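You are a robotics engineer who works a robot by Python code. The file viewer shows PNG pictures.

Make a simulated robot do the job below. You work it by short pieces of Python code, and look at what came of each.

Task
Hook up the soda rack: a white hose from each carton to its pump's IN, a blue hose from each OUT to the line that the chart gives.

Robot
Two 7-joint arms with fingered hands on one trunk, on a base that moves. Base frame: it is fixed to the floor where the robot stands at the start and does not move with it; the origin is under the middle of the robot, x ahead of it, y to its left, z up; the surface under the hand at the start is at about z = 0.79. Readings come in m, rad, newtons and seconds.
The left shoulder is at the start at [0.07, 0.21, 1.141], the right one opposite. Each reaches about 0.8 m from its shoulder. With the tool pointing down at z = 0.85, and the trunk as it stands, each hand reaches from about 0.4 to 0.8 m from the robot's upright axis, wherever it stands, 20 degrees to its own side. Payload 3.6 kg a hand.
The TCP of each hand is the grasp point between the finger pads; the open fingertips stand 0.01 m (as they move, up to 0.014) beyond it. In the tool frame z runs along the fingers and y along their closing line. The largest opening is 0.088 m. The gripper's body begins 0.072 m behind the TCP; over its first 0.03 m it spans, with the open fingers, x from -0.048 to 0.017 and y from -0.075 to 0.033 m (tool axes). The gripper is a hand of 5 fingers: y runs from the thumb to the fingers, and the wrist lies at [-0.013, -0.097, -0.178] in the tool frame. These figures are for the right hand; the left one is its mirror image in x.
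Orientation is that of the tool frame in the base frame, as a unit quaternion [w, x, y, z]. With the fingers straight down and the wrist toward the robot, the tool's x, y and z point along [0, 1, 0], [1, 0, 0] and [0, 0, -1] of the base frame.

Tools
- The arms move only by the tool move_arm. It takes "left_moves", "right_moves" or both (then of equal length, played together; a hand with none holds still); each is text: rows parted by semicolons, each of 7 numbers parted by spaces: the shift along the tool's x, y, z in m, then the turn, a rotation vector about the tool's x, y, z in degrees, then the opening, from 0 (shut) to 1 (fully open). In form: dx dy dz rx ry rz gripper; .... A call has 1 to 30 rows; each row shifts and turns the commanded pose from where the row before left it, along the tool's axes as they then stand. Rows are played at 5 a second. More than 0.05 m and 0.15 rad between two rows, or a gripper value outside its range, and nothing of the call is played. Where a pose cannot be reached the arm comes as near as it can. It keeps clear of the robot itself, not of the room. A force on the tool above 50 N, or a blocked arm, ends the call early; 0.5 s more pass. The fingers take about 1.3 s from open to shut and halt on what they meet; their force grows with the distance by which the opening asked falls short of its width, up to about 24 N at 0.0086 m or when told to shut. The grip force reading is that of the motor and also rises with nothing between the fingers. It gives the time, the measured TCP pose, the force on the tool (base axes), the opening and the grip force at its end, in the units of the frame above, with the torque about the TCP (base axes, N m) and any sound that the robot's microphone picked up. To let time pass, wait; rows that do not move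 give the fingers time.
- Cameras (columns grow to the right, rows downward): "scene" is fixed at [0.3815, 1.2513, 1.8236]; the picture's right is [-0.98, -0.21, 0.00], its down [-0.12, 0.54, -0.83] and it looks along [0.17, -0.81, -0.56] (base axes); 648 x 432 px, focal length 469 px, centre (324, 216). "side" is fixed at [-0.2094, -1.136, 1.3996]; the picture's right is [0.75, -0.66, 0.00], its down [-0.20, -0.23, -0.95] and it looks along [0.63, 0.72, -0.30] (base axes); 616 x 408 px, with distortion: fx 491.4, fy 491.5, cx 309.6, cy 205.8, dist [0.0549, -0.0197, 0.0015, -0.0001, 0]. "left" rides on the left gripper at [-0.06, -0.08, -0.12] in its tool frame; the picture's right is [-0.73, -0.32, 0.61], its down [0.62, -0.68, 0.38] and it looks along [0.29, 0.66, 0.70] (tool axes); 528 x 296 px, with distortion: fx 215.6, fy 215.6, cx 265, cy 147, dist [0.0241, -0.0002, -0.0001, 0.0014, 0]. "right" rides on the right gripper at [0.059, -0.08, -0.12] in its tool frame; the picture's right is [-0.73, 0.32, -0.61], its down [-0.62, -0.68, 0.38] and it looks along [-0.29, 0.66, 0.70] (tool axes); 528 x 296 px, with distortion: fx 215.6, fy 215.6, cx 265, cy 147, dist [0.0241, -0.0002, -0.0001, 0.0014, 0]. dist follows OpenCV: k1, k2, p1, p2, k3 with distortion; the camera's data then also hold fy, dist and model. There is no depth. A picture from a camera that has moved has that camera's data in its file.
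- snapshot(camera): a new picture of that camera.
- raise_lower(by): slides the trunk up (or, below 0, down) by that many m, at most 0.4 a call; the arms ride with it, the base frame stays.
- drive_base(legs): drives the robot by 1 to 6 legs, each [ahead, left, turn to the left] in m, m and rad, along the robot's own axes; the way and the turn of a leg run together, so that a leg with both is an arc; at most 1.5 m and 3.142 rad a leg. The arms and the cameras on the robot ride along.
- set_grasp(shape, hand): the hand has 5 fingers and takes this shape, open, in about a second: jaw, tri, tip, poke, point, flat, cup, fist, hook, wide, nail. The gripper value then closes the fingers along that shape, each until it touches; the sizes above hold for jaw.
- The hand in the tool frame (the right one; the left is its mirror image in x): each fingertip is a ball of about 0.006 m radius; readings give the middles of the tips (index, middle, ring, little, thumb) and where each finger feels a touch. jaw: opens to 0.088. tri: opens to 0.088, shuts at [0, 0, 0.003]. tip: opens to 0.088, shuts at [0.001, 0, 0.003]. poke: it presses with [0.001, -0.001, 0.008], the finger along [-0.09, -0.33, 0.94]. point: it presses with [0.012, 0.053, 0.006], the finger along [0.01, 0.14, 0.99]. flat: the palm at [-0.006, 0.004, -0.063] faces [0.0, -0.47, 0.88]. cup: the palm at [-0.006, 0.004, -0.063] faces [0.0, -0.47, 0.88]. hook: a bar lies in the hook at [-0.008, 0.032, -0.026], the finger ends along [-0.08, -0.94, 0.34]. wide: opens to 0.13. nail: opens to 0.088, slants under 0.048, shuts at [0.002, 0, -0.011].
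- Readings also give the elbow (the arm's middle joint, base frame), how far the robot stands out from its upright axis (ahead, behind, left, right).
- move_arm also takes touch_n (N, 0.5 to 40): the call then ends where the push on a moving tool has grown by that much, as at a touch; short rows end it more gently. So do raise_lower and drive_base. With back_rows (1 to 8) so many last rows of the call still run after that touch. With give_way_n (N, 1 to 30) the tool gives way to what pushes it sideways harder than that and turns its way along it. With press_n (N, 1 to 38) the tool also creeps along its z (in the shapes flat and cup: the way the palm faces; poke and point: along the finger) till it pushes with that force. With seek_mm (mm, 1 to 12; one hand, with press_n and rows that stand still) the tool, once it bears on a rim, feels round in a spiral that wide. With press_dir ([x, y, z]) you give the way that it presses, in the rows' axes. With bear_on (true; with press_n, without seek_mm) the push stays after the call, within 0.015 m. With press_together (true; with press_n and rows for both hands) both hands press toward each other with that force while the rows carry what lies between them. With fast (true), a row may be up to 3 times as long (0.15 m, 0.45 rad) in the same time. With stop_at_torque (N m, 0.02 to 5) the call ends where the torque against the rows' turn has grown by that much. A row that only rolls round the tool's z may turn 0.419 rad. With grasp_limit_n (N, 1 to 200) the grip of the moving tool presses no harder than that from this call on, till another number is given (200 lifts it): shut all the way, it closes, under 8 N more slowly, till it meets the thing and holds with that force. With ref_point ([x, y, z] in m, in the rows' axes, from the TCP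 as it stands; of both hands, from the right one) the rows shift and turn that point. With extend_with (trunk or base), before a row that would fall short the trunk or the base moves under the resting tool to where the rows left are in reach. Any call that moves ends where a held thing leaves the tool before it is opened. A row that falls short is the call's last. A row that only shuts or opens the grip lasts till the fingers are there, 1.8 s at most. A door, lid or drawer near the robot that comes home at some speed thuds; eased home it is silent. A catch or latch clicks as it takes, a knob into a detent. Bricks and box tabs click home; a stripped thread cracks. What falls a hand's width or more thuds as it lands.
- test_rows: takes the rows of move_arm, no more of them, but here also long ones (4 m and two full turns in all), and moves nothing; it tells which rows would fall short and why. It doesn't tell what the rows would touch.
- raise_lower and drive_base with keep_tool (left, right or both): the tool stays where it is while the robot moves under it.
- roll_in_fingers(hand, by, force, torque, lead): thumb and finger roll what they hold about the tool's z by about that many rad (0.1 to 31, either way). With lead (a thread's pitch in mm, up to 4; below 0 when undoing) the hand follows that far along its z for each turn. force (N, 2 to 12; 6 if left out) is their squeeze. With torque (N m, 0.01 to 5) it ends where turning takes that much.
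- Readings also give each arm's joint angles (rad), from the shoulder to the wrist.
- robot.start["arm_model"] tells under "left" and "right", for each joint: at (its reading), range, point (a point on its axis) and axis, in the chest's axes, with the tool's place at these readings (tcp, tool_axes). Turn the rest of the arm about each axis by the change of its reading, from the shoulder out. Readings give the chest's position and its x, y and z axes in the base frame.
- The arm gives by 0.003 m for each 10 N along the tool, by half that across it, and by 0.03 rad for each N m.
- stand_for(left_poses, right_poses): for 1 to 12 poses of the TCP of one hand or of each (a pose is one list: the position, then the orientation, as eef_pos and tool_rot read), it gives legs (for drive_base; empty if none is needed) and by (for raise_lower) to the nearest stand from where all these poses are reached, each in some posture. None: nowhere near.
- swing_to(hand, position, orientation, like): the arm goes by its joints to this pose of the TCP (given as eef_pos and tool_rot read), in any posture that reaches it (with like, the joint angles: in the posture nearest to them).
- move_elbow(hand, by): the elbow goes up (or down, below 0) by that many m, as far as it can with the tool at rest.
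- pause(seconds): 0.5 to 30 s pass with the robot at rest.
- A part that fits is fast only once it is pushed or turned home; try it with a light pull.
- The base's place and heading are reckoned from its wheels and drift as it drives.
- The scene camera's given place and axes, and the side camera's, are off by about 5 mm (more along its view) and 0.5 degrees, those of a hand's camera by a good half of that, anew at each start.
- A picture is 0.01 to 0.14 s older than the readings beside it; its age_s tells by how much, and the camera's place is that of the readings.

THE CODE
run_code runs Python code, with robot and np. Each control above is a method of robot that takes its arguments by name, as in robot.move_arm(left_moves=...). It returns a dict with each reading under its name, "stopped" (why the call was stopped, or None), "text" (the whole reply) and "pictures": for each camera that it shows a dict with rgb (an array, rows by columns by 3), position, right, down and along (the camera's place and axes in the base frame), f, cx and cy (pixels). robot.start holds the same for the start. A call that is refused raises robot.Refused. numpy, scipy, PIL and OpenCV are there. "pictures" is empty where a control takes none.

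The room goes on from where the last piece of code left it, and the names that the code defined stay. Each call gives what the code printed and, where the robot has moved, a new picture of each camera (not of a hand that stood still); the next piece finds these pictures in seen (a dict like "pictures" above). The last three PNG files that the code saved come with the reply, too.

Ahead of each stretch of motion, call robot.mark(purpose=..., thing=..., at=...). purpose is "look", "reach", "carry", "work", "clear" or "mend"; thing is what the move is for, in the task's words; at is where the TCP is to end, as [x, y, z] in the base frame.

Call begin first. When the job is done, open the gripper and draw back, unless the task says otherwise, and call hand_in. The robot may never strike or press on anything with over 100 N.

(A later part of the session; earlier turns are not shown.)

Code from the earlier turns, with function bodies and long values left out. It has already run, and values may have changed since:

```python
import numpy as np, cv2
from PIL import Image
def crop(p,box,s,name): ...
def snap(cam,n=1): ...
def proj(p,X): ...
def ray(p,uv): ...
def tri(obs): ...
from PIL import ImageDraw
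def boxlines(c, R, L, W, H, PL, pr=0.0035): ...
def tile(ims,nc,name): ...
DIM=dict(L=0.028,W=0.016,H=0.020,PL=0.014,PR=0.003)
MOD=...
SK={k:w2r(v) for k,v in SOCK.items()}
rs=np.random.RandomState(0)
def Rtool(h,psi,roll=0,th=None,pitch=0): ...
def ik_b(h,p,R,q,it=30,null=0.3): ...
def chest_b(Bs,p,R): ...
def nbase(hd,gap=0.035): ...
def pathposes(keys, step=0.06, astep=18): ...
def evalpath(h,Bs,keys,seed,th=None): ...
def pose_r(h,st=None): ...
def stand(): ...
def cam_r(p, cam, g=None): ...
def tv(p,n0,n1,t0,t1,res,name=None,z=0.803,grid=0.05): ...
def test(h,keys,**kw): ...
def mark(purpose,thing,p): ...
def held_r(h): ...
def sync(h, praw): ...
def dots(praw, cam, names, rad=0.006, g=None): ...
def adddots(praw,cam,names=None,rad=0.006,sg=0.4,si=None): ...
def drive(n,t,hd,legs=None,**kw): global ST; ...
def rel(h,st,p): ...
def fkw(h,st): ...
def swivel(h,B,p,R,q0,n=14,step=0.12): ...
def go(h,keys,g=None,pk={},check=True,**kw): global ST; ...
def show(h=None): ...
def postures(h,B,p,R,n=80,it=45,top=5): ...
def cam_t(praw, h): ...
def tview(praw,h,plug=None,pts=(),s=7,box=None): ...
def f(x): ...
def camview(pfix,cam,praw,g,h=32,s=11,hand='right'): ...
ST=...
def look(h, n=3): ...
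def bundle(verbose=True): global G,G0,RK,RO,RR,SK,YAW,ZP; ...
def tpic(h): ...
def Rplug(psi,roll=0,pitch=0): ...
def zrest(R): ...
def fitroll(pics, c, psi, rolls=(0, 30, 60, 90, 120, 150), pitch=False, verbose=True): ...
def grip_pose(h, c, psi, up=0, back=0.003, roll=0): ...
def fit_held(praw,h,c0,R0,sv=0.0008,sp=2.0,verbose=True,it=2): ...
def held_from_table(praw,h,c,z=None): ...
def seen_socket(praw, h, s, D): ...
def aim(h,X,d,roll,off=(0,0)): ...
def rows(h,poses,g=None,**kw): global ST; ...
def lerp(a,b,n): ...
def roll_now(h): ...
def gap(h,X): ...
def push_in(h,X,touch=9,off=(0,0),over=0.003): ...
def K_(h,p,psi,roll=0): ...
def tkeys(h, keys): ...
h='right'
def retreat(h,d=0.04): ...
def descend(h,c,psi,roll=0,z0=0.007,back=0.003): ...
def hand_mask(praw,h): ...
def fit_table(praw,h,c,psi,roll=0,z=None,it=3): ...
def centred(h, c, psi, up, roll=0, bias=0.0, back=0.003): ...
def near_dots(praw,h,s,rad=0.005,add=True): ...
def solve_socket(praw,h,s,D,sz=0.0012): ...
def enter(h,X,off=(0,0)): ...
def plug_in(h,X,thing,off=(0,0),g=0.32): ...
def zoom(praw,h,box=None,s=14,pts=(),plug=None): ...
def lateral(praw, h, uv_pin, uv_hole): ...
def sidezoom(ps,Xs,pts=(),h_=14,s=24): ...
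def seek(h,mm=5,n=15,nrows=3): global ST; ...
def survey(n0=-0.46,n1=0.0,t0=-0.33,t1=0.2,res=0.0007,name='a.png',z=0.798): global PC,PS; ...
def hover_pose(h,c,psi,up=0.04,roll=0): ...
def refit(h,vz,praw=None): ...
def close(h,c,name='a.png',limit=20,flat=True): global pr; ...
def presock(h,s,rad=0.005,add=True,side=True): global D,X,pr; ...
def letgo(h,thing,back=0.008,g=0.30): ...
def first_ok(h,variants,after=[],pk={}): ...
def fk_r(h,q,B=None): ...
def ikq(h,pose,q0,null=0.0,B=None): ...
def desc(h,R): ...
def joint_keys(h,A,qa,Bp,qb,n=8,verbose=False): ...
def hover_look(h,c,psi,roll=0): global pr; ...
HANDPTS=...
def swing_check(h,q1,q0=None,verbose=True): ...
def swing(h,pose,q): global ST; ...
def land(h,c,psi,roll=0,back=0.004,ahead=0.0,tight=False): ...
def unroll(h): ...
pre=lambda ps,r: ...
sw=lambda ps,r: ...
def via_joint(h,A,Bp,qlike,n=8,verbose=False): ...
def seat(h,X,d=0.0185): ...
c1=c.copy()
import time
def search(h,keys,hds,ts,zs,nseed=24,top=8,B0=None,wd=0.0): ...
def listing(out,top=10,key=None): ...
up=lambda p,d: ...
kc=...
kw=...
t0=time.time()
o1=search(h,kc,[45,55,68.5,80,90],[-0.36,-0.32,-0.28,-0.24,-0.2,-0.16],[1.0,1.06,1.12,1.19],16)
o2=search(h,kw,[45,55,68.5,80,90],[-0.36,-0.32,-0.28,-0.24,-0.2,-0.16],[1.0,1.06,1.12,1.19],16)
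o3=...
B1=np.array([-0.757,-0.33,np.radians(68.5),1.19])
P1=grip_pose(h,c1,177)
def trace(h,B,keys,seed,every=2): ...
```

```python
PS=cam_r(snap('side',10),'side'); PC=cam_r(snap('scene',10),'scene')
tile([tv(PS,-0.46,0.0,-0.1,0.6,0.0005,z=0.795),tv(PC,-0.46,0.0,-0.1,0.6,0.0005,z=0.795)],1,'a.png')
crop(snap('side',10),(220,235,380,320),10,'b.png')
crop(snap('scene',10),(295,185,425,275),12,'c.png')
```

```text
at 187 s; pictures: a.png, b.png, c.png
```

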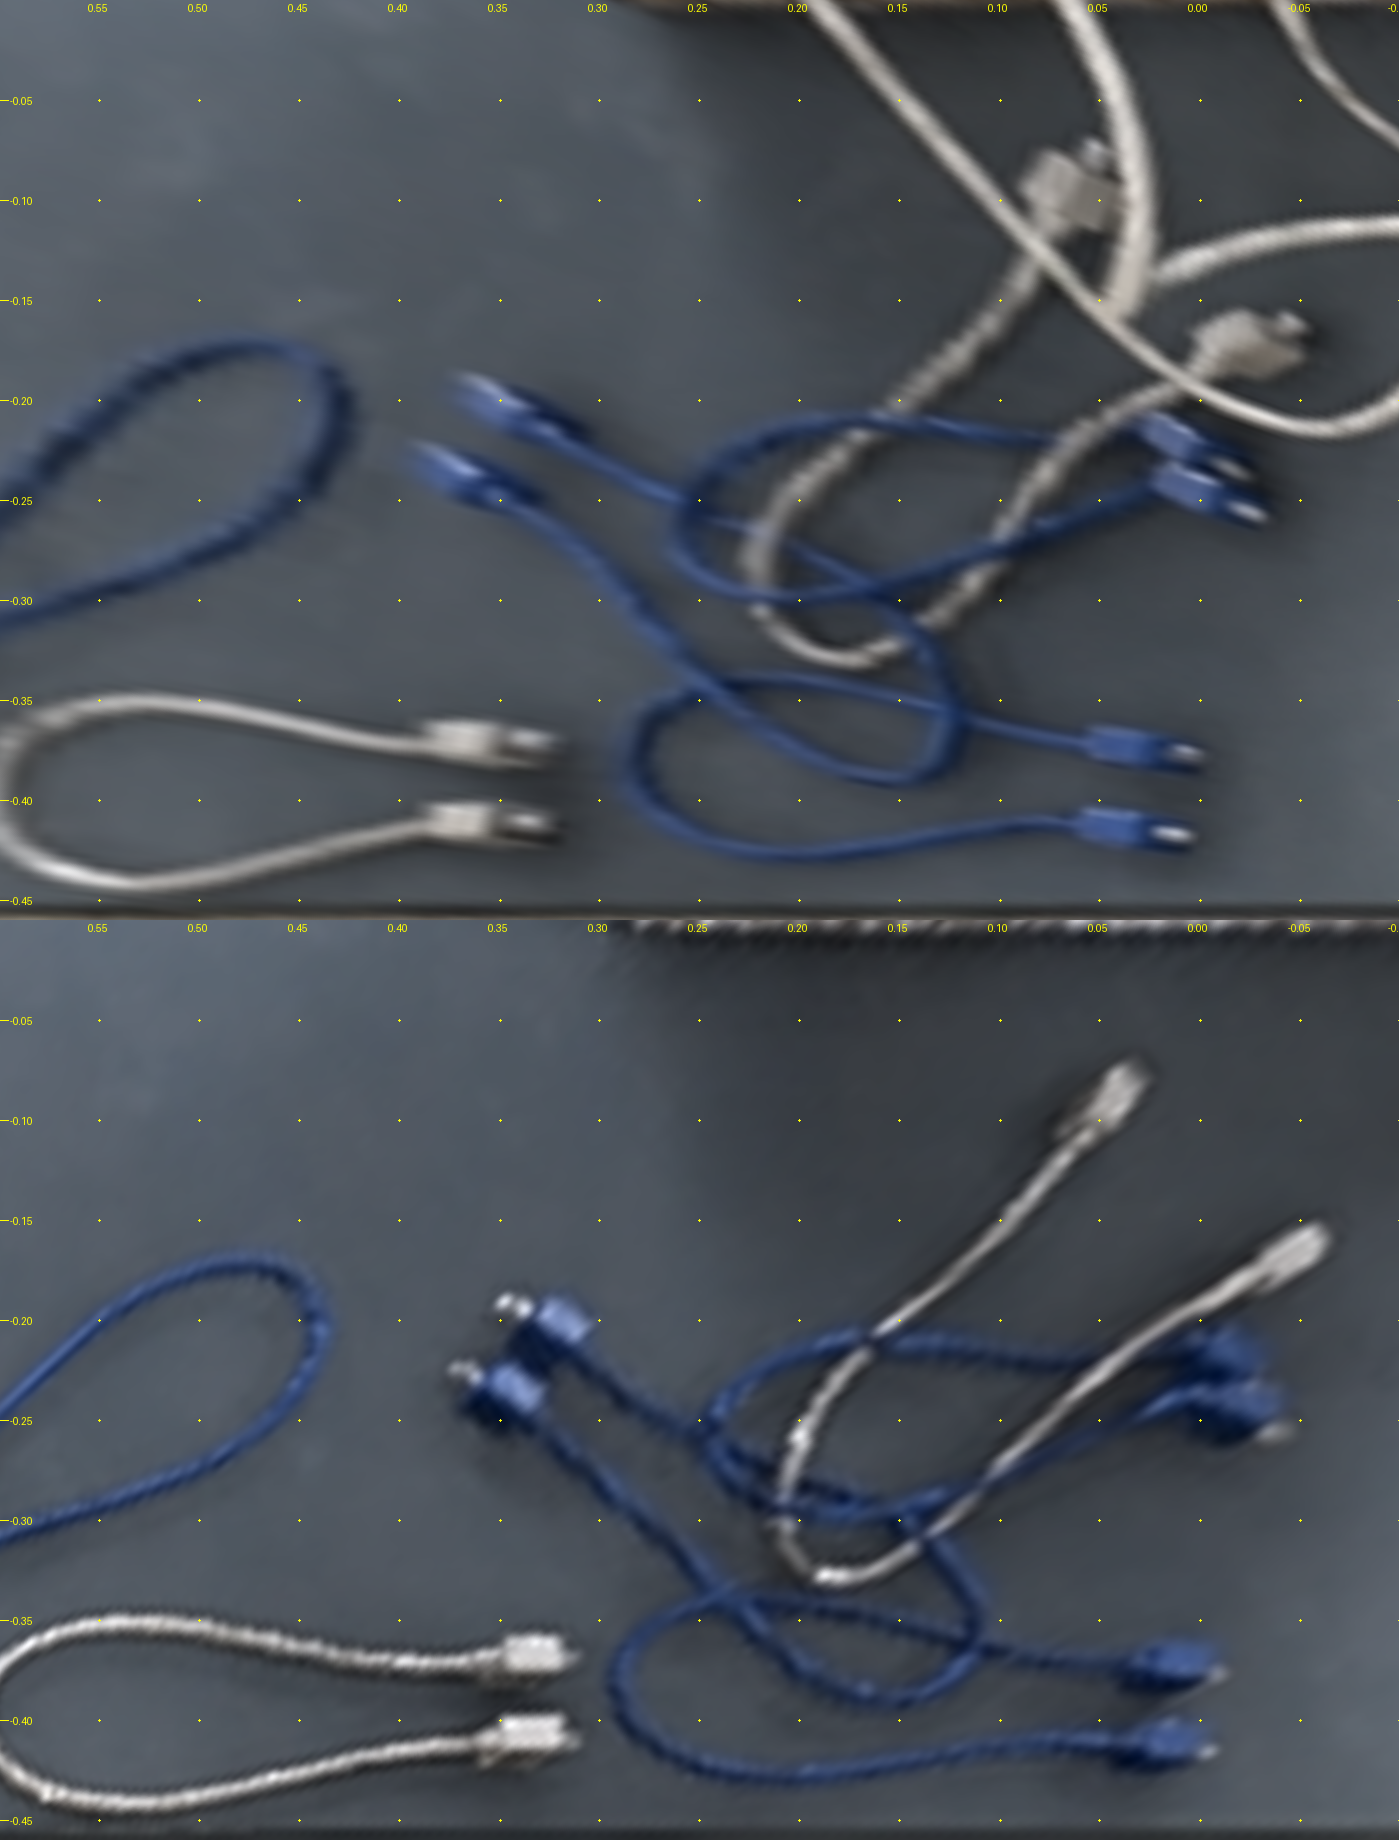

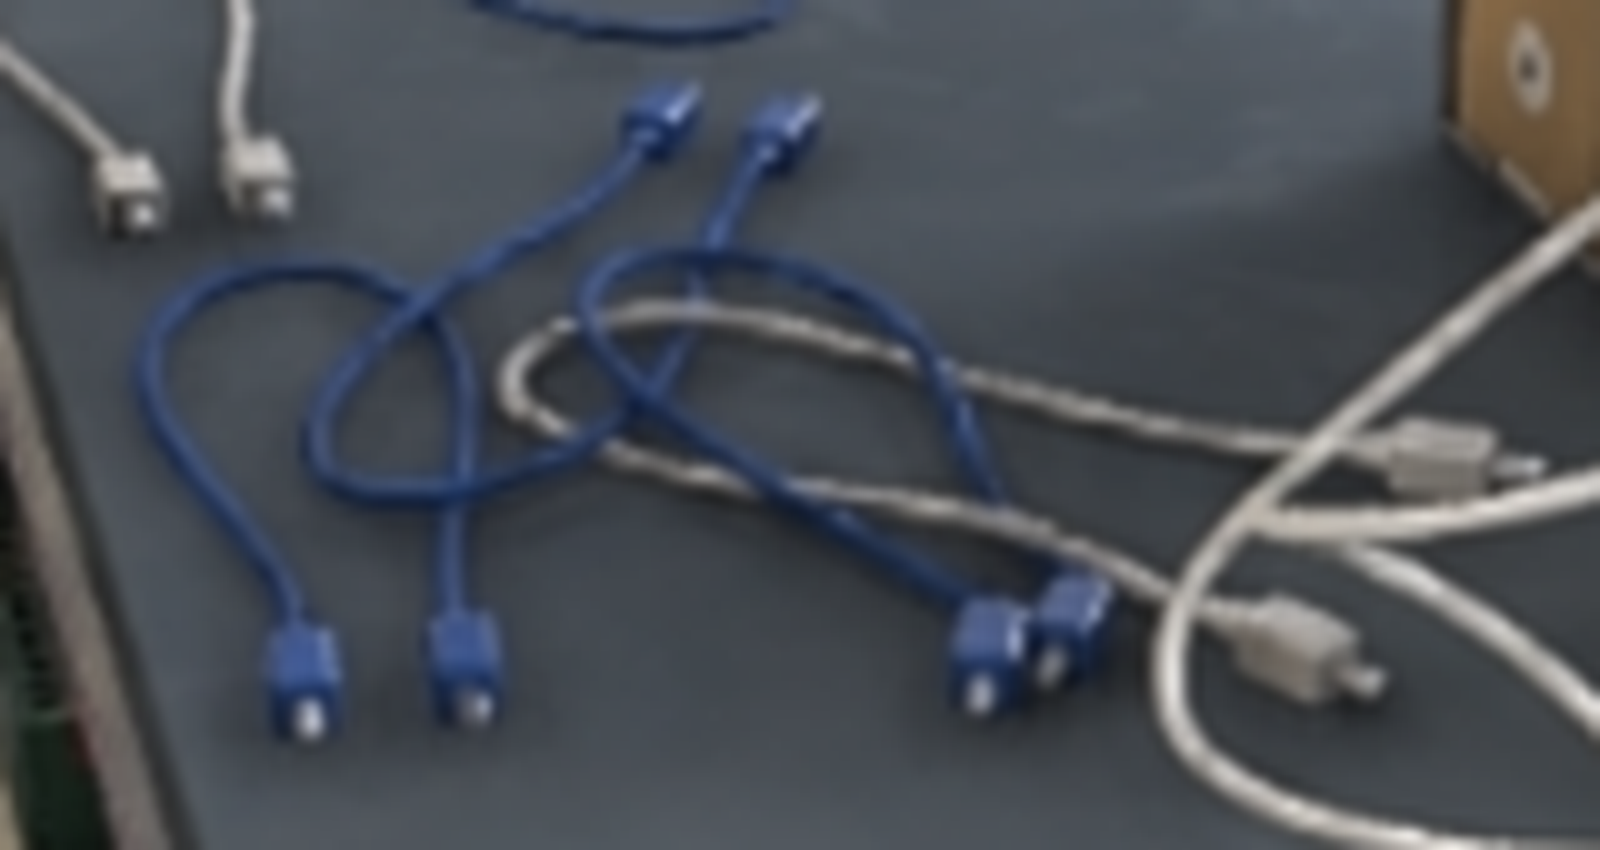

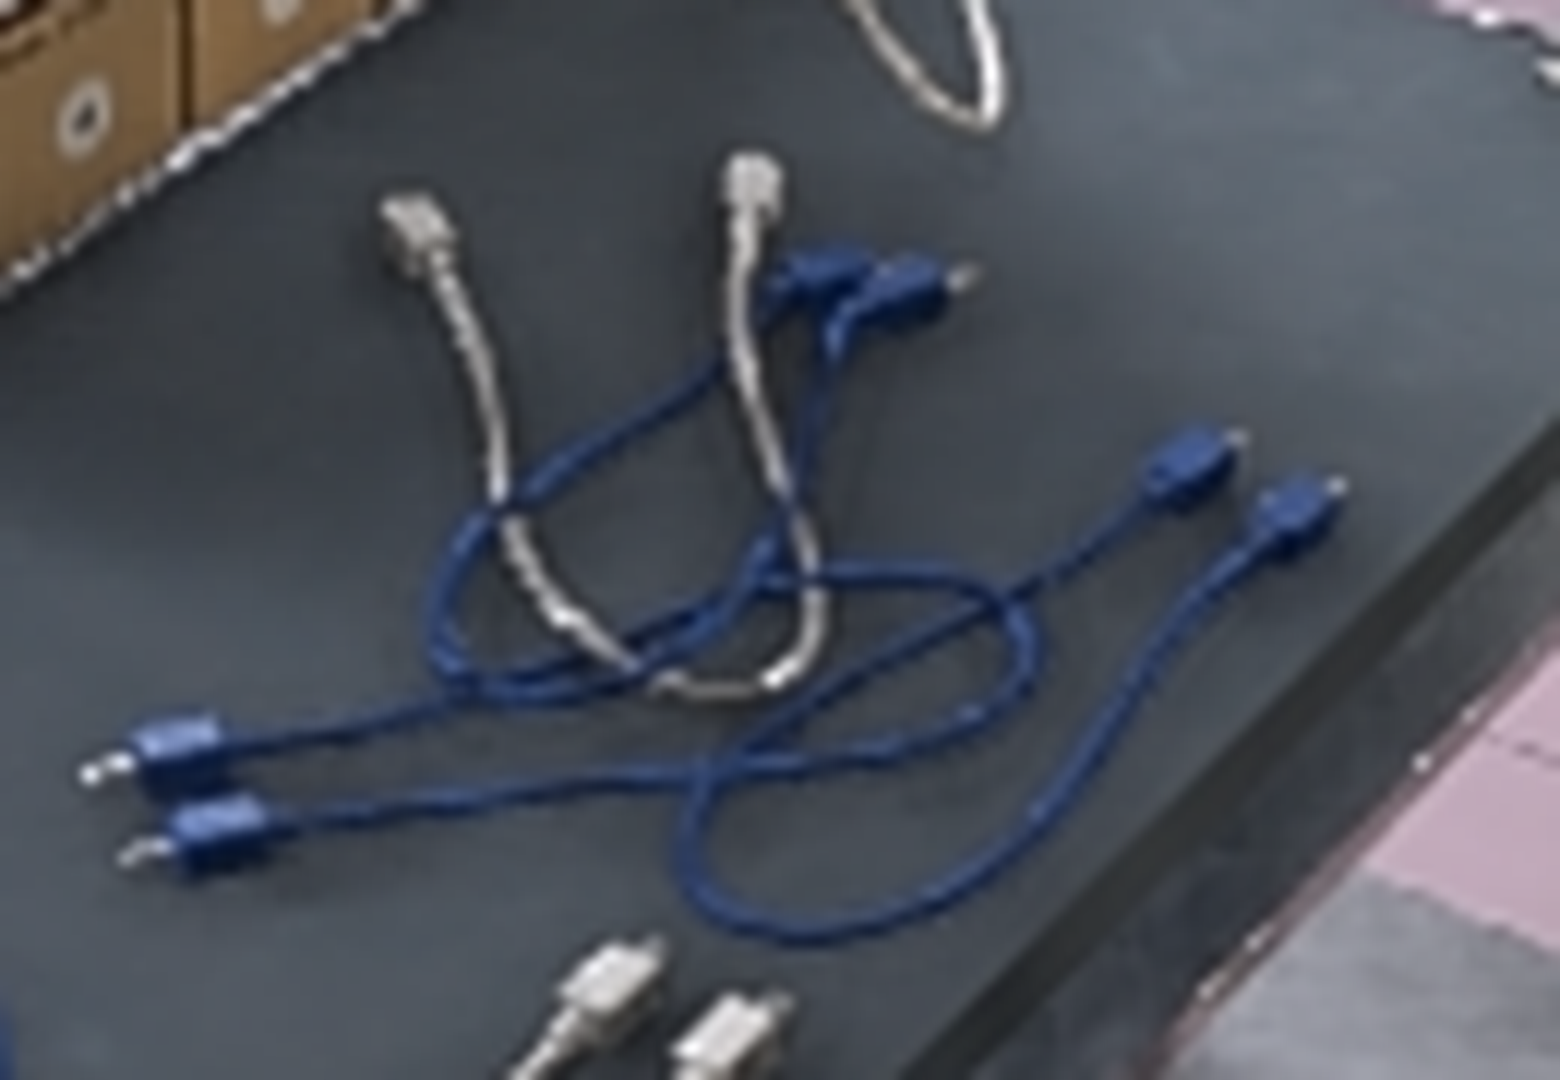

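```python
def trace2(h,items,seed):
    # items: (B,p,psi,roll) keys; the base moves too
    q=np.array([seed],float); out=[]
    for a,b in zip(items[:-1],items[1:]):
        n=int(np.ceil(max(np.linalg.norm(np.subtract(b[0],a[0])[[0,1,3]])/0.05,abs(b[0][2]-a[0][2])/0.15,np.linalg.norm(np.subtract(b[1],a[1]))/0.05,abs(b[2]-a[2])/12,1)))
        for k in range(1,n+1):
            u=k/n; Bk=np.array(a[0])*(1-u)+np.array(b[0])*u; p=np.array(a[1])*(1-u)+np.array(b[1])*u; ps=a[2]*(1-u)+b[2]*u; ro=a[3]*(1-u)+b[3]*u
            pc,Rc_=chest_b(np.array([Bk]),p,Rtool(h,ps,ro)); q,m,pts=ik_b(h,pc,Rc_,q,it=7,null=0.15); out.append((m[0],Bk,p,ps,q[0].copy()))
    return out
def ptrace(o,every=2):
    for i,(m,Bk,p,ps,q) in enumerate(o):
        if i%every==every-1 or i==len(o)-1: print('  ',round(m,2),'B',Bk[[0,1]].round(2),'p',p.round(2),round(ps),q.round(2))
B0=stand(); q0=ST['right_joint angles']; p0=pose_r(h)[0]
B1=np.array([-0.757,-0.32,B0[2],1.19])
for ps in (300,270,240):
    Q=[-0.2,-0.24,1.03]; print(ps)
    ptrace(trace2(h,[(B0,p0,360,12),(B0,p0+[-0.03,0,0.04],360,12),(B0,Q,ps,0),(B1,Q,ps,0),(B1,up(c1,0.1),177,0),(B1,c1,177,0)],q0),3)
```

```text
300
   0.1 B [-0.75 -0.03] p [-0.1  -0.21  1.03] 336 [ 0.12  2.47 -1.32  1.93 -1.36  0.9  -0.1 ]
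   0.07 B [-0.75 -0.03] p [-0.2  -0.24  1.03] 300 [ 0.03  2.49 -1.36  1.98 -0.98  1.15  0.16]
   0.09 B [-0.75 -0.17] p [-0.2  -0.24  1.03] 300 [-0.18  2.48 -0.87  1.97 -0.79  1.32  0.41]
   -0.19 B [-0.76 -0.32] p [-0.2  -0.24  1.03] 300 [-0.54  2.53 -0.41  1.71 -0.54  1.41  0.52]
   -0.28 B [-0.76 -0.32] p [-0.19 -0.26  0.99] 266 [-0.62  2.38 -0.52  1.51 -0.23  1.41  0.72]
   -0.04 B [-0.76 -0.32] p [-0.18 -0.28  0.96] 233 [-0.52  2.15 -0.65  1.4  -0.04  1.41  1.02]
   0.2 B [-0.76 -0.32] p [-0.18 -0.29  0.92] 199 [-0.26  2.02 -0.97  1.43  0.19  1.21  1.23]
   0.43 B [-0.76 -0.32] p [-0.17 -0.31  0.85] 177 [-0.11  1.85 -1.19  1.42  0.39  0.98  1.26]
   0.46 B [-0.76 -0.32] p [-0.17 -0.31  0.8 ] 177 [-0.12  1.69 -1.14  1.29  0.31  0.95  1.27]
270
   0.14 B [-0.75 -0.03] p [-0.07 -0.21  1.03] 338 [ 0.13  2.42 -1.3   1.84 -1.34  0.9  -0.16]
   0.15 B [-0.75 -0.03] p [-0.14 -0.22  1.03] 304 [ 0.01  2.41 -1.28  1.79 -0.98  1.16  0.1 ]
   0.09 B [-0.75 -0.03] p [-0.2  -0.24  1.03] 270 [-0.11  2.38 -1.41  1.69 -0.52  1.32  0.19]
   0.01 B [-0.75 -0.17] p [-0.2  -0.24  1.03] 270 [-0.32  2.45 -0.97  1.73 -0.36  1.41  0.45]
   -0.5 B [-0.76 -0.32] p [-0.2  -0.24  1.03] 270 [-0.58  2.48 -0.52  1.53 -0.21  1.41  0.7 ]
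   -0.13 B [-0.76 -0.32] p [-0.19 -0.26  0.98] 235 [-0.49  2.21 -0.65  1.44 -0.04  1.41  1.03]
   0.19 B [-0.76 -0.32] p [-0.18 -0.29  0.93] 200 [-0.24  2.04 -0.97  1.45  0.17  1.22  1.25]
   0.44 B [-0.76 -0.32] p [-0.17 -0.31  0.85] 177 [-0.09  1.85 -1.2   1.42  0.38  0.98  1.27]
   0.46 B [-0.76 -0.32] p [-0.17 -0.31  0.8 ] 177 [-0.1   1.69 -1.16  1.29  0.31  0.95  1.28]
240
   0.16 B [-0.75 -0.03] p [-0.06 -0.21  1.03] 336 [ 0.13  2.4  -1.29  1.79 -1.31  0.92 -0.17]
   0.2 B [-0.75 -0.03] p [-0.12 -0.22  1.03] 300 [-0.02  2.36 -1.25  1.67 -0.91  1.21  0.09]
   0.01 B [-0.75 -0.03] p [-0.17 -0.23  1.03] 264 [-0.18  2.31 -1.37  1.51 -0.41  1.4   0.21]
   -0.37 B [-0.75 -0.08] p [-0.2  -0.24  1.03] 240 [-0.28  2.32 -1.41  1.52 -0.05  1.41  0.37]
   -0.35 B [-0.75 -0.22] p [-0.2  -0.24  1.03] 240 [-0.34  2.38 -0.97  1.58 -0.03  1.41  0.77]
   -0.15 B [-0.76 -0.32] p [-0.19 -0.25  1.01] 230 [-0.37  2.24 -0.69  1.48 -0.02  1.41  1.15]
   0.22 B [-0.76 -0.32] p [-0.18 -0.28  0.94] 198 [-0.15  2.06 -1.01  1.49  0.15  1.19  1.31]
   0.44 B [-0.76 -0.32] p [-0.17 -0.31  0.85] 177 [-0.02  1.84 -1.24  1.42  0.34  0.97  1.29]
   0.46 B [-0.76 -0.32] p [-0.17 -0.31  0.8 ] 177 [-0.03  1.68 -1.22  1.29  0.29  0.95  1.29]
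at 187 s; pictures: none, as the robot has not moved
```

```python
for ro in (20,30):
  for ps in (330,290):
    Q=[-0.16,-0.22,1.03]; print(ps,ro)
    o=trace2(h,[(B0,p0,360,12),(B0,p0+[-0.03,0,0.04],360,12),(B0,Q,ps,ro),(B1,Q,ps,ro),(B1,[-0.22,-0.26,1.0],250,ro),(B1,up(c1,0.1),185,0),(B1,c1,177,0)],q0); ptrace(o,4); print('min',min(x[0] for x in o))
print('ride')
o=trace2(h,[(B0,p0,360,12),(B0,p0+[-0.03,0,0.04],360,12),(B0,[-0.2,-0.16,1.04],280,10),(B0,[-0.22,-0.04,1.04],200,0),(B1,[-0.228,-0.33,1.04],200,0),(B1,up(c1,0.1),180,0),(B1,c1,177,0)],q0); ptrace(o,3); print('min',min(x[0] for x in o))
```

```text
330 20
   -0.48 B [-0.75 -0.03] p [-0.16 -0.22  1.03] 330 [ 0.29  2.57 -1.49  2.18 -1.4   0.73  0.03]
   0.16 B [-0.75 -0.22] p [-0.16 -0.22  1.03] 330 [ 0.15  2.4  -0.79  2.17 -1.31  1.17  0.48]
   0.14 B [-0.76 -0.32] p [-0.18 -0.23  1.02] 307 [-0.26  2.37 -0.37  1.92 -0.97  1.27  0.82]
   0.18 B [-0.76 -0.32] p [-0.21 -0.25  1.  ] 261 [-0.25  2.32 -0.5   1.84 -0.63  1.24  1.29]
   0.22 B [-0.76 -0.32] p [-0.19 -0.28  0.95] 218 [-0.12  2.07 -0.82  1.59 -0.29  1.19  1.47]
   0.42 B [-0.76 -0.32] p [-0.17 -0.31  0.85] 181 [ 0.12  1.81 -1.31  1.39  0.19  1.    1.35]
   0.47 B [-0.76 -0.32] p [-0.17 -0.31  0.8 ] 177 [ 0.13  1.68 -1.35  1.29  0.25  0.95  1.31]
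min -0.47868252199144584
290 20
   0.1 B [-0.75 -0.03] p [-0.1  -0.21  1.03] 325 [ 0.19  2.46 -1.34  1.88 -1.23  0.91 -0.03]
   0.06 B [-0.75 -0.08] p [-0.16 -0.22  1.03] 290 [ 0.13  2.51 -1.22  1.97 -0.94  1.06  0.49]
   0.12 B [-0.76 -0.27] p [-0.16 -0.22  1.03] 290 [-0.23  2.38 -0.52  1.82 -0.81  1.29  0.86]
   0.17 B [-0.76 -0.32] p [-0.2  -0.25  1.01] 260 [-0.28  2.34 -0.49  1.8  -0.58  1.25  1.27]
   0.22 B [-0.76 -0.32] p [-0.19 -0.28  0.95] 218 [-0.13  2.08 -0.82  1.59 -0.28  1.19  1.46]
   0.42 B [-0.76 -0.32] p [-0.17 -0.31  0.85] 181 [ 0.12  1.81 -1.3   1.39  0.2   1.    1.35]
   0.47 B [-0.76 -0.32] p [-0.17 -0.31  0.8 ] 177 [ 0.12  1.68 -1.34  1.29  0.25  0.95  1.31]
min 0.04544129418143861
330 30
   -0.79 B [-0.75 -0.03] p [-0.16 -0.22  1.03] 330 [ 0.36  2.57 -1.58  2.21 -1.36  0.55 -0.03]
   0.14 B [-0.75 -0.22] p [-0.16 -0.22  1.03] 330 [ 0.31  2.42 -0.9   2.25 -1.42  1.05  0.56]
   0.21 B [-0.76 -0.32] p [-0.18 -0.23  1.02] 307 [-0.11  2.31 -0.42  2.06 -1.16  1.2   1.02]
   0.24 B [-0.76 -0.32] p [-0.21 -0.25  1.  ] 261 [-0.17  2.3  -0.48  1.96 -0.85  1.17  1.54]
   0.24 B [-0.76 -0.32] p [-0.19 -0.28  0.95] 218 [-0.05  2.06 -0.81  1.63 -0.44  1.17  1.62]
   0.42 B [-0.76 -0.32] p [-0.17 -0.31  0.85] 181 [ 0.24  1.81 -1.38  1.39  0.14  0.99  1.38]
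   0.47 B [-0.76 -0.32] p [-0.17 -0.31  0.8 ] 177 [ 0.24  1.68 -1.45  1.29  0.23  0.94  1.33]
min -0.7924191775246342
290 30
   0.08 B [-0.75 -0.03] p [-0.1  -0.21  1.03] 325 [ 0.25  2.49 -1.38  1.91 -1.23  0.84 -0.02]
   0.0 B [-0.75 -0.08] p [-0.16 -0.22  1.03] 290 [ 0.22  2.57 -1.28  2.09 -1.07  0.9   0.63]
   0.21 B [-0.76 -0.27] p [-0.16 -0.22  1.03] 290 [-0.07  2.35 -0.55  1.96 -1.01  1.21  1.07]
   0.24 B [-0.76 -0.32] p [-0.2  -0.25  1.01] 260 [-0.2   2.32 -0.47  1.92 -0.8   1.17  1.52]
   0.25 B [-0.76 -0.32] p [-0.19 -0.28  0.95] 218 [-0.06  2.06 -0.81  1.63 -0.43  1.17  1.61]
   0.42 B [-0.76 -0.32] p [-0.17 -0.31  0.85] 181 [ 0.23  1.81 -1.38  1.39  0.15  0.99  1.38]
   0.47 B [-0.76 -0.32] p [-0.17 -0.31  0.8 ] 177 [ 0.23  1.68 -1.44  1.29  0.23  0.94  1.33]
min -0.13162767803164171
ride
   0.12 B [-0.75 -0.03] p [-0.08 -0.19  1.03] 337 [ 0.15  2.45 -1.26  1.89 -1.33  0.91 -0.11]
   0.08 B [-0.75 -0.03] p [-0.15 -0.17  1.04] 303 [ 0.08  2.48 -1.16  1.94 -1.    1.16  0.29]
   0.09 B [-0.75 -0.03] p [-0.2  -0.14  1.04] 269 [ 0.    2.47 -1.14  1.87 -0.59  1.31  0.6 ]
   -0.06 B [-0.75 -0.03] p [-0.21 -0.09  1.04] 234 [-0.06  2.4  -1.15  1.7  -0.17  1.41  0.89]
   0.11 B [-0.75 -0.03] p [-0.22 -0.04  1.04] 200 [ 0.12  2.38 -1.26  1.75  0.12  1.3   1.27]
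   0.12 B [-0.75 -0.17] p [-0.22 -0.18  1.04] 200 [ 0.22  2.35 -1.26  1.75  0.03  1.3   1.36]
   0.12 B [-0.76 -0.32] p [-0.23 -0.33  1.04] 200 [ 0.3   2.33 -1.26  1.75 -0.03  1.3   1.42]
   0.35 B [-0.76 -0.32] p [-0.18 -0.31  0.93] 185 [ 0.32  2.04 -1.37  1.57  0.05  1.07  1.47]
   0.47 B [-0.76 -0.32] p [-0.17 -0.31  0.8 ] 177 [ 0.34  1.68 -1.53  1.29  0.21  0.94  1.34]
min -0.061635978132413734
at 187 s; pictures: none, as the robot has not moved
```

```python
crop(PC,(330,125,440,205),14,'a.png'); crop(look(h),(270,190,440,296),8,'b.png'); print(PS['position'],PC['position'])
print(np.array(ST['right_fingertips']).round(3)); print(HANDPTS)
```

```text
[-0.5879 -1.0651  1.3966] [-1.0364  1.3591  1.8222]
[[ 0.007  0.019  0.003]
 [-0.008  0.019  0.003]
 [-0.021 -0.006 -0.047]
 [-0.03  -0.007 -0.052]
 [-0.001 -0.021  0.002]]
[[ 0.     0.     0.01 ]
 [ 0.     0.03   0.   ]
 [ 0.    -0.03   0.005]
 [-0.045  0.02  -0.03 ]
 [ 0.06  -0.085 -0.13 ]
 [-0.048  0.03  -0.08 ]
 [ 0.017  0.033 -0.075]]
at 187 s; pictures: a.png, b.png
```

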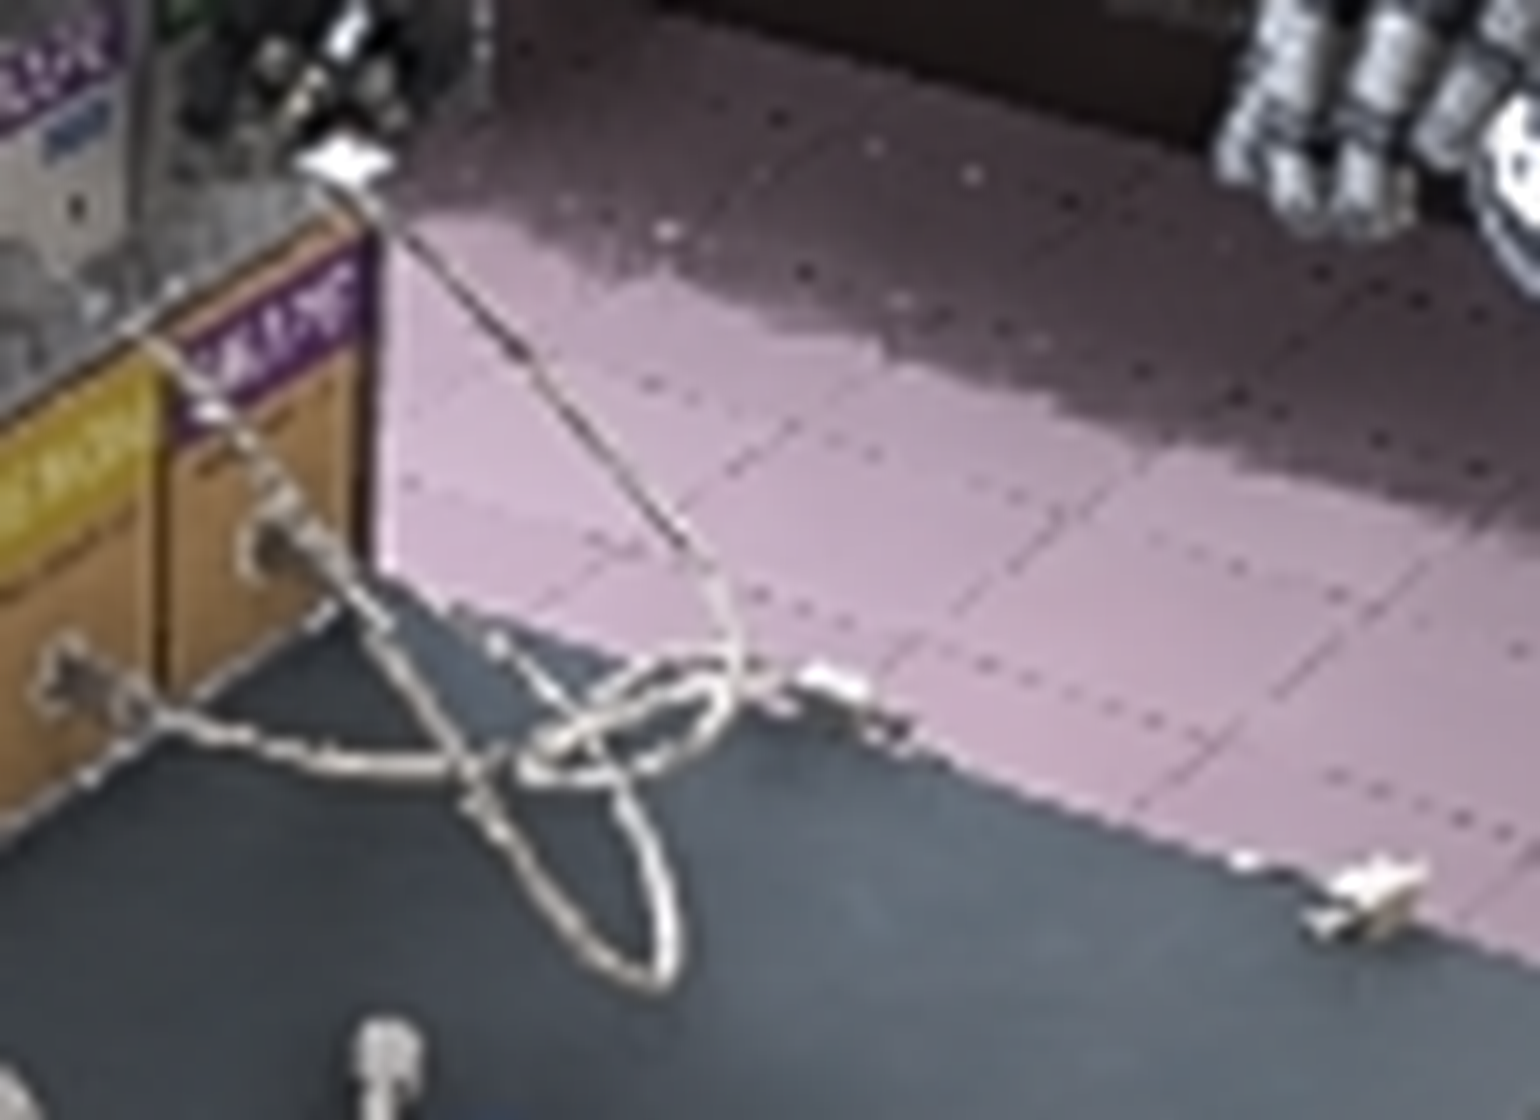

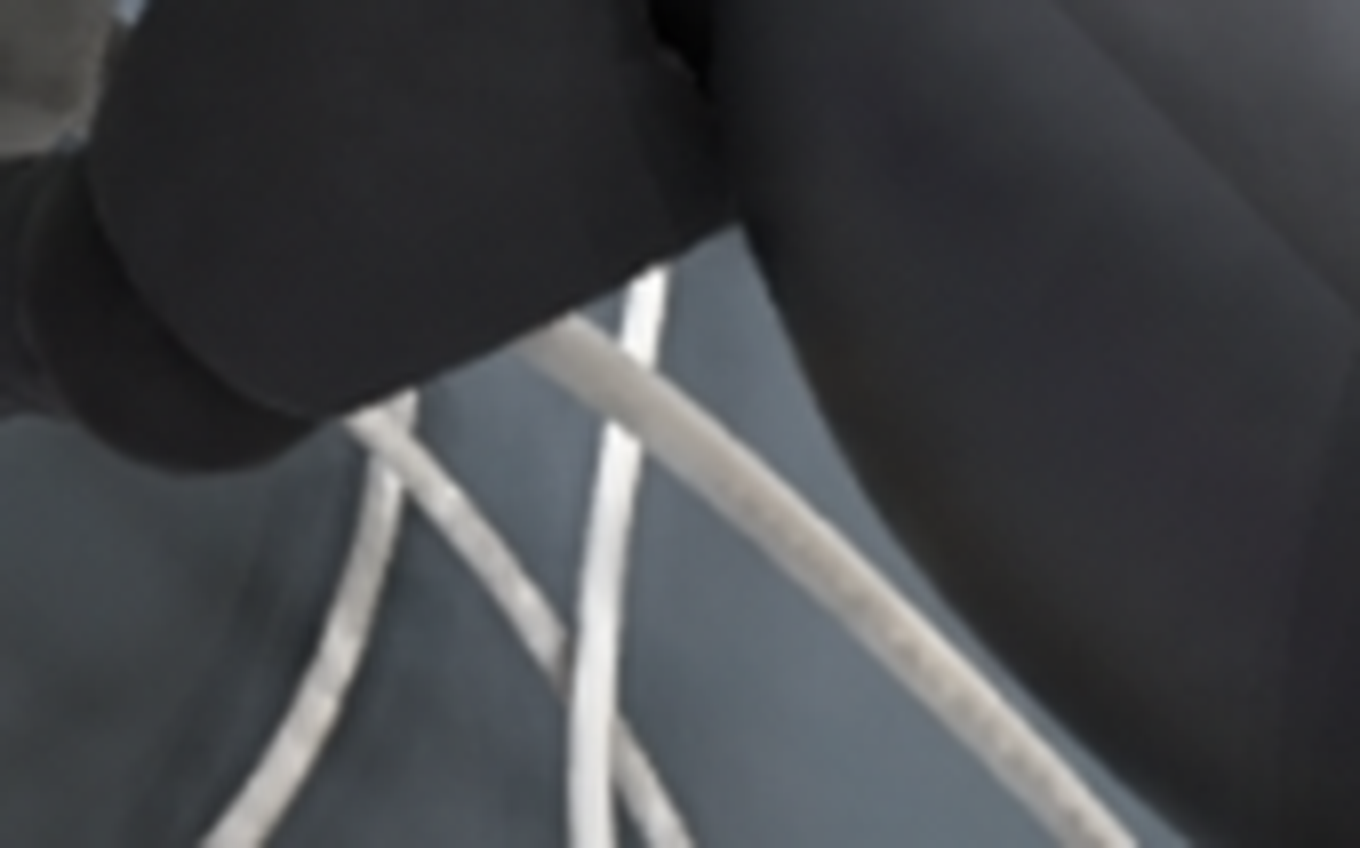

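```python
def dens(P,n=30):
    P=np.array(P,float); return np.concatenate([np.linspace(a,b,n,endpoint=False) for a,b in zip(P[:-1],P[1:])]+[P[-1:]])
def curve3(pa,A,pb,Bq):
    Bd=dens(Bq); db=ray(pb,Bd); out=[]
    for uv in A:
        da=ray(pa,[uv])[0]; nn=np.cross(da,db); d=np.abs(nn@(pb['position']-pa['position']))/np.linalg.norm(nn,axis=1); j=d.argmin()
        X_,_=tri([(pa,np.array(uv)),(pb,Bd[j])]); out.append(X_); print(X_.round(3),round(d[j]*1000,1),j//30)
    return np.array(out)
sd=lambda L:[(280+x/6-0.5,230+y/6-0.5) for x,y in L]; sc=lambda L:[(330+x/14-0.5,125+y/14-0.5) for x,y in L]
print('tail'); curve3(PS,sd([(460,365),(560,430),(660,540),(700,610),(730,670),(760,730),(790,790)]),PC,sc([(520,770),(580,740),(660,700),(720,685),(780,680)]))
print('head'); curve3(PS,sd([(940,130),(800,220),(600,320),(480,345),(400,345)]),PC,sc([(340,180),(520,350),(690,545),(735,640),(725,715),(680,760),(600,778),(520,770)]))
print('W2'); curve3(PS,sd([(840,10),(640,130),(450,280),(345,400),(350,480),(450,530),(660,548),(950,520)]),PC,sc([(130,325),(300,520),(470,790),(560,930),(660,985),(670,920),(620,790),(500,645),(320,550)]))
```

```text
tail
[-0.204 -0.145  0.884] 0.0 2
[-0.164 -0.148  0.852] 0.0 0
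[-0.143 -0.194  0.828] 0.1 1
[-0.147 -0.235  0.824] 0.1 2
[-0.149 -0.262  0.817] 0.0 2
[-0.149 -0.285  0.808] 0.2 3
[-0.148 -0.306  0.799] 1.1 4
head
[-0.044 -0.2    0.981] 0.3 0
[-0.096 -0.199  0.953] 0.9 0
[-0.167 -0.185  0.916] 0.9 1
[-0.178 -0.103  0.868] 0.0 6
[-0.215 -0.113  0.879] 0.0 5
W2
[-0.031 -0.095  0.981] 15.9 0
[-0.103 -0.081  0.941] 0.9 0
[-0.188 -0.095  0.894] 0.6 6
[-0.23  -0.092  0.847] 0.1 5
[-0.228 -0.097  0.815] 1.5 4
[-0.197 -0.122  0.801] 0.5 3
[-0.127 -0.163  0.805] 0.4 2
[-0.043 -0.225  0.837] 0.5 7
at 187 s; pictures: none, as the robot has not moved
```

```python
hp=hover_pose(h,c1,177,0.045)
mark('reach','free plug of the white hose from GINGER pump IN',hp[0])
Qp=K_(h,[-0.10,-0.21,1.03],335,15)
ok=go(h,[retreat(h,0.035),Qp],g=0.32)
if ok:
    drive(-0.757,-0.32,stand()[2],keep_tool='right'); show(h)
    keys=[K_(h,[-0.2,-0.24,1.01],280,25),K_(h,[-0.21,-0.29,0.97],225,15),hover_pose(h,c1,180,0.11),hp]
    print(test(h,keys))
```

```text
go 6 rows; off mm [ 0.  -0.2 -0.2] deg [-0.09 -0.3  -0.19]
right p [-0.1014 -0.2103  1.0324] F [-0.5  0.2  0.5] w 0.0281 gf 0.0 q [ 0.18  2.54 -1.38  1.97 -1.3   0.78 -0.12] t 189.0
drove [[-0.275, -0.099, 0.0]] stand [-0.757 -0.32   1.193  1.19 ] None
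right p [-0.1006 -0.2144  1.0322] F [-0.1 -0.4 -0.9] w 0.0281 gf 0.0 q [-0.39  2.44 -0.38  1.74 -1.05  1.22  0.27] t 195.6
every row is in reach
at 196 s; pictures: scene, right, left, side
```

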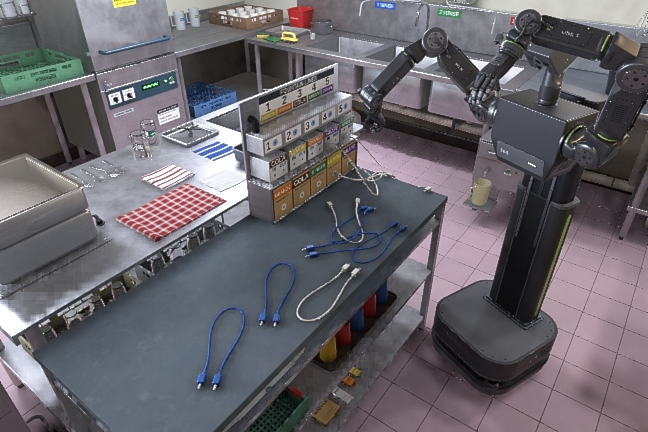

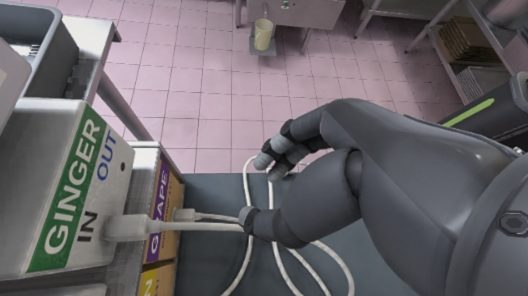

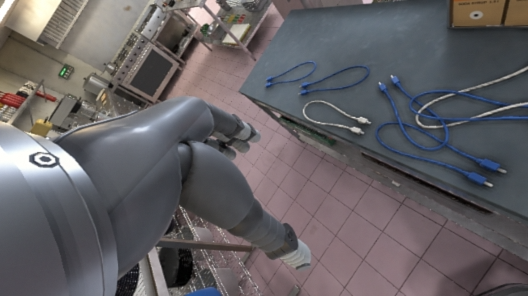

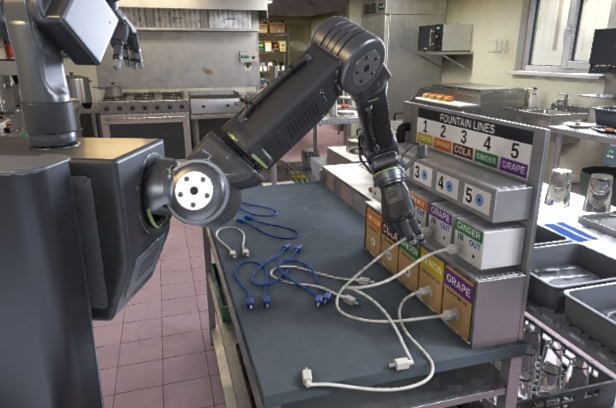

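```python
pr=look(h,4); p=cam_r(pr,h)
def ovl(p,box,s,plugs=(),pts=(),name='a.png'):
    i=Image.fromarray(p['rgb']).crop(box); i=i.resize((i.width*s,i.height*s),Image.BICUBIC); d=ImageDraw.Draw(i); o=np.array(box[:2]); T=lambda X:(proj(p,X)-o+0.5)*s-0.5
    for c,R in plugs:
        for a,b in boxlines(c,R,DIM['L'],DIM['W'],DIM['H'],DIM['PL'],DIM['PR']):
            uv=T([a,b]); d.line([tuple(uv[0]),tuple(uv[1])],fill=(255,0,0))
    for X_ in pts:
        u=T(X_)[0]; d.line([u[0]-8,u[1],u[0]+8,u[1]],fill=(255,0,255)); d.line([u[0],u[1]-8,u[0],u[1]+8],fill=(255,0,255))
    if name: i.save(name)
    return i
inS=lambda s,ro=12:(SK[s]-[DIM['L']/2,0,0],Rplug(0,ro))
ovl(p,(60,130,330,296),6,[inS('I5'),inS('C5'),(c1,Rplug(177))],[SK['O5']])
```

```text
at 196 s; pictures: a.png
```

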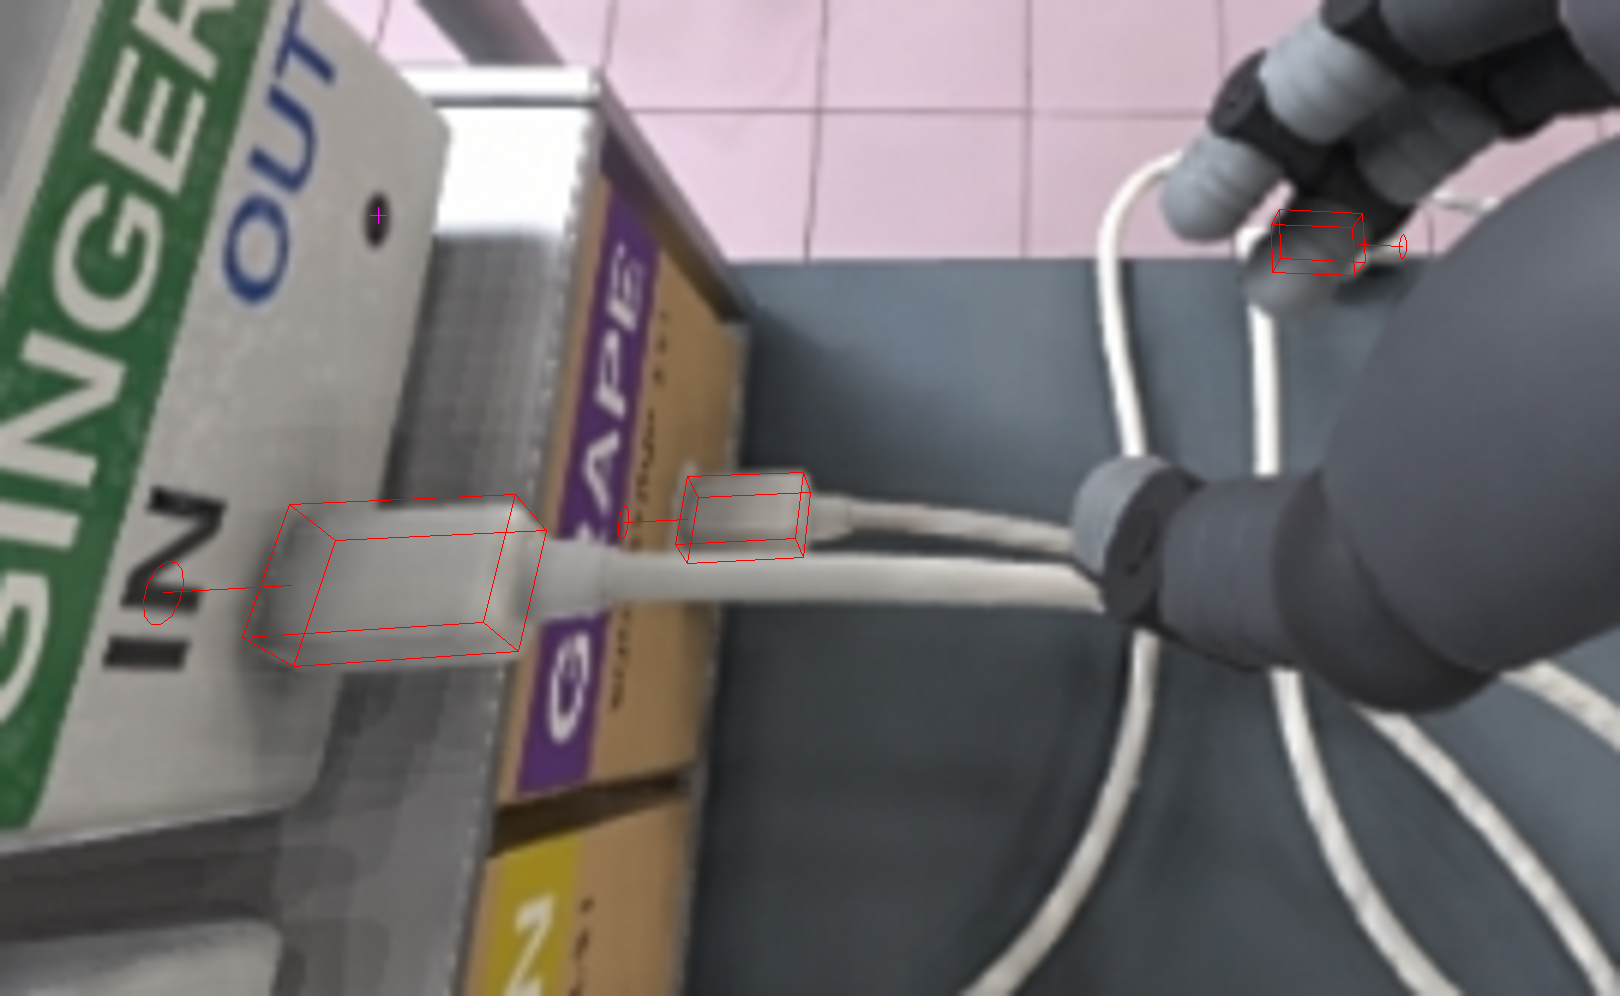

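```python
ok=go(h,keys,g=0.32)
c,psi=hover_look(h,c1,177)
```

```text
go 24 rows; off mm [-1.3 -1.5 -0.2] deg [ 0.27 -0.06  0.04]
right p [-0.1676 -0.3257  0.8459] F [ 0.1 -0.3 -0.2] w 0.0281 gf 0.0 q [ 0.18  1.83 -1.42  1.4   0.28  1.    1.29] t 200.9
table fit shift mm [ 0.6  2.3 -0.4] psi 176.2 e 15.1
[-0.1689 -0.3028  0.798 ] 176.2 [ 20.7  19.1 -20.6]
at 201 s; pictures: scene, right, side, a.png
```

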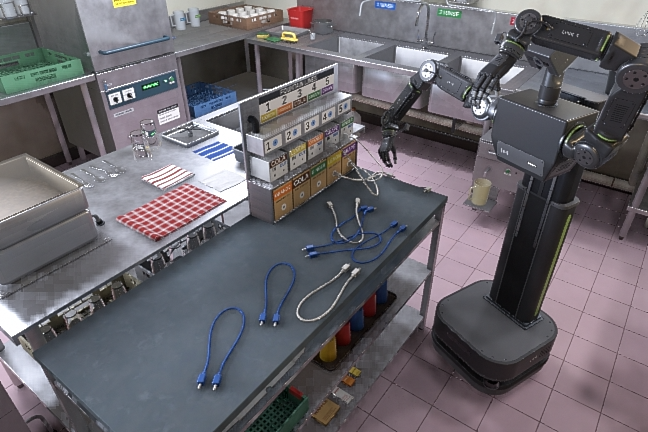

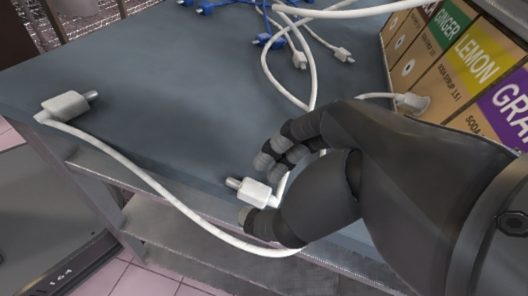

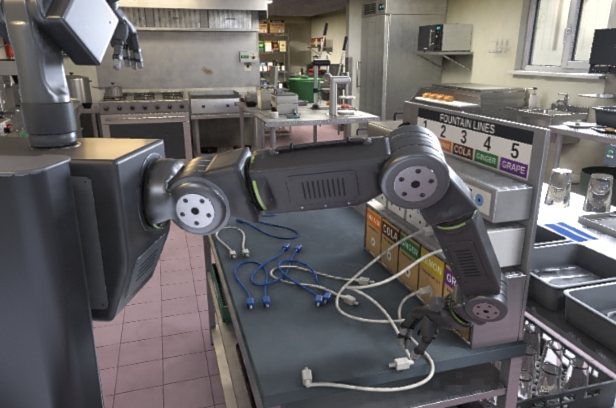

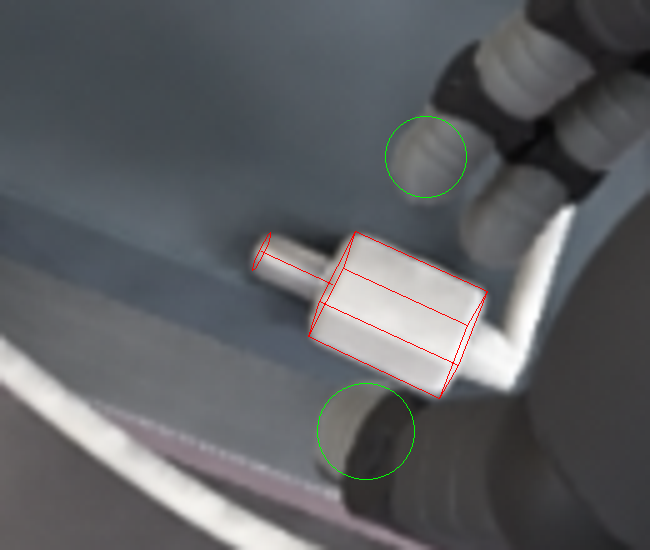

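```python
ok=land(h,c,psi,0,back=0.0025,ahead=0.005)
pr=look(h); pt,R=pose_r(h); tview(pr,h,(R.T@(c-pt),R.T@Rplug(psi,0)),s=5).save('b.png')
if ok: print(close(h,c))
```

```text
right p [-0.1644 -0.3022  0.8027] F [0.2 0.3 0.7] w 0.0296 gf 0.1 q [ 0.17  1.7  -1.37  1.31  0.24  0.92  1.34] t 204.4
   tips [[8.5, 20.7, 2.9], [0.8, -20.6, 1.5]] touch [[-11.9, 18.5, 10.1]]
  EXTRA: ["stopped in row 15 (right hand): the force on the tool changed by as much as was asked; the commanded pose now lies on the row's line, as far along as the tool got"]
   tips z [0.0126 0.0065 0.0107]
right p [-0.1647 -0.3023  0.8027] F [-0.3 -0.   1.7] w 0.0121 gf 13.6 q [ 0.17  1.7  -1.37  1.31  0.23  0.93  1.34] t 206.0
   tips [[7.4, 11.1, 3.0], [0.6, -13.4, 1.4]] touch [[6.9, 7.0, 3.1], [-9.3, 6.5, 5.3], [-0.1, -9.0, 1.7]]
from table [ 3.4  1.3 -1.4]
held: centre [-4.4  2.5 -1.1] tip [22.9 -1.2 -0.8] roll/pitch/yaw [-10.   -0.   -7.7] change [ -7.8   1.1  -0.  -10.   -0.   -7.7] e 18.3
True
at 206 s; pictures: scene, right, side, b.png, a.png
```

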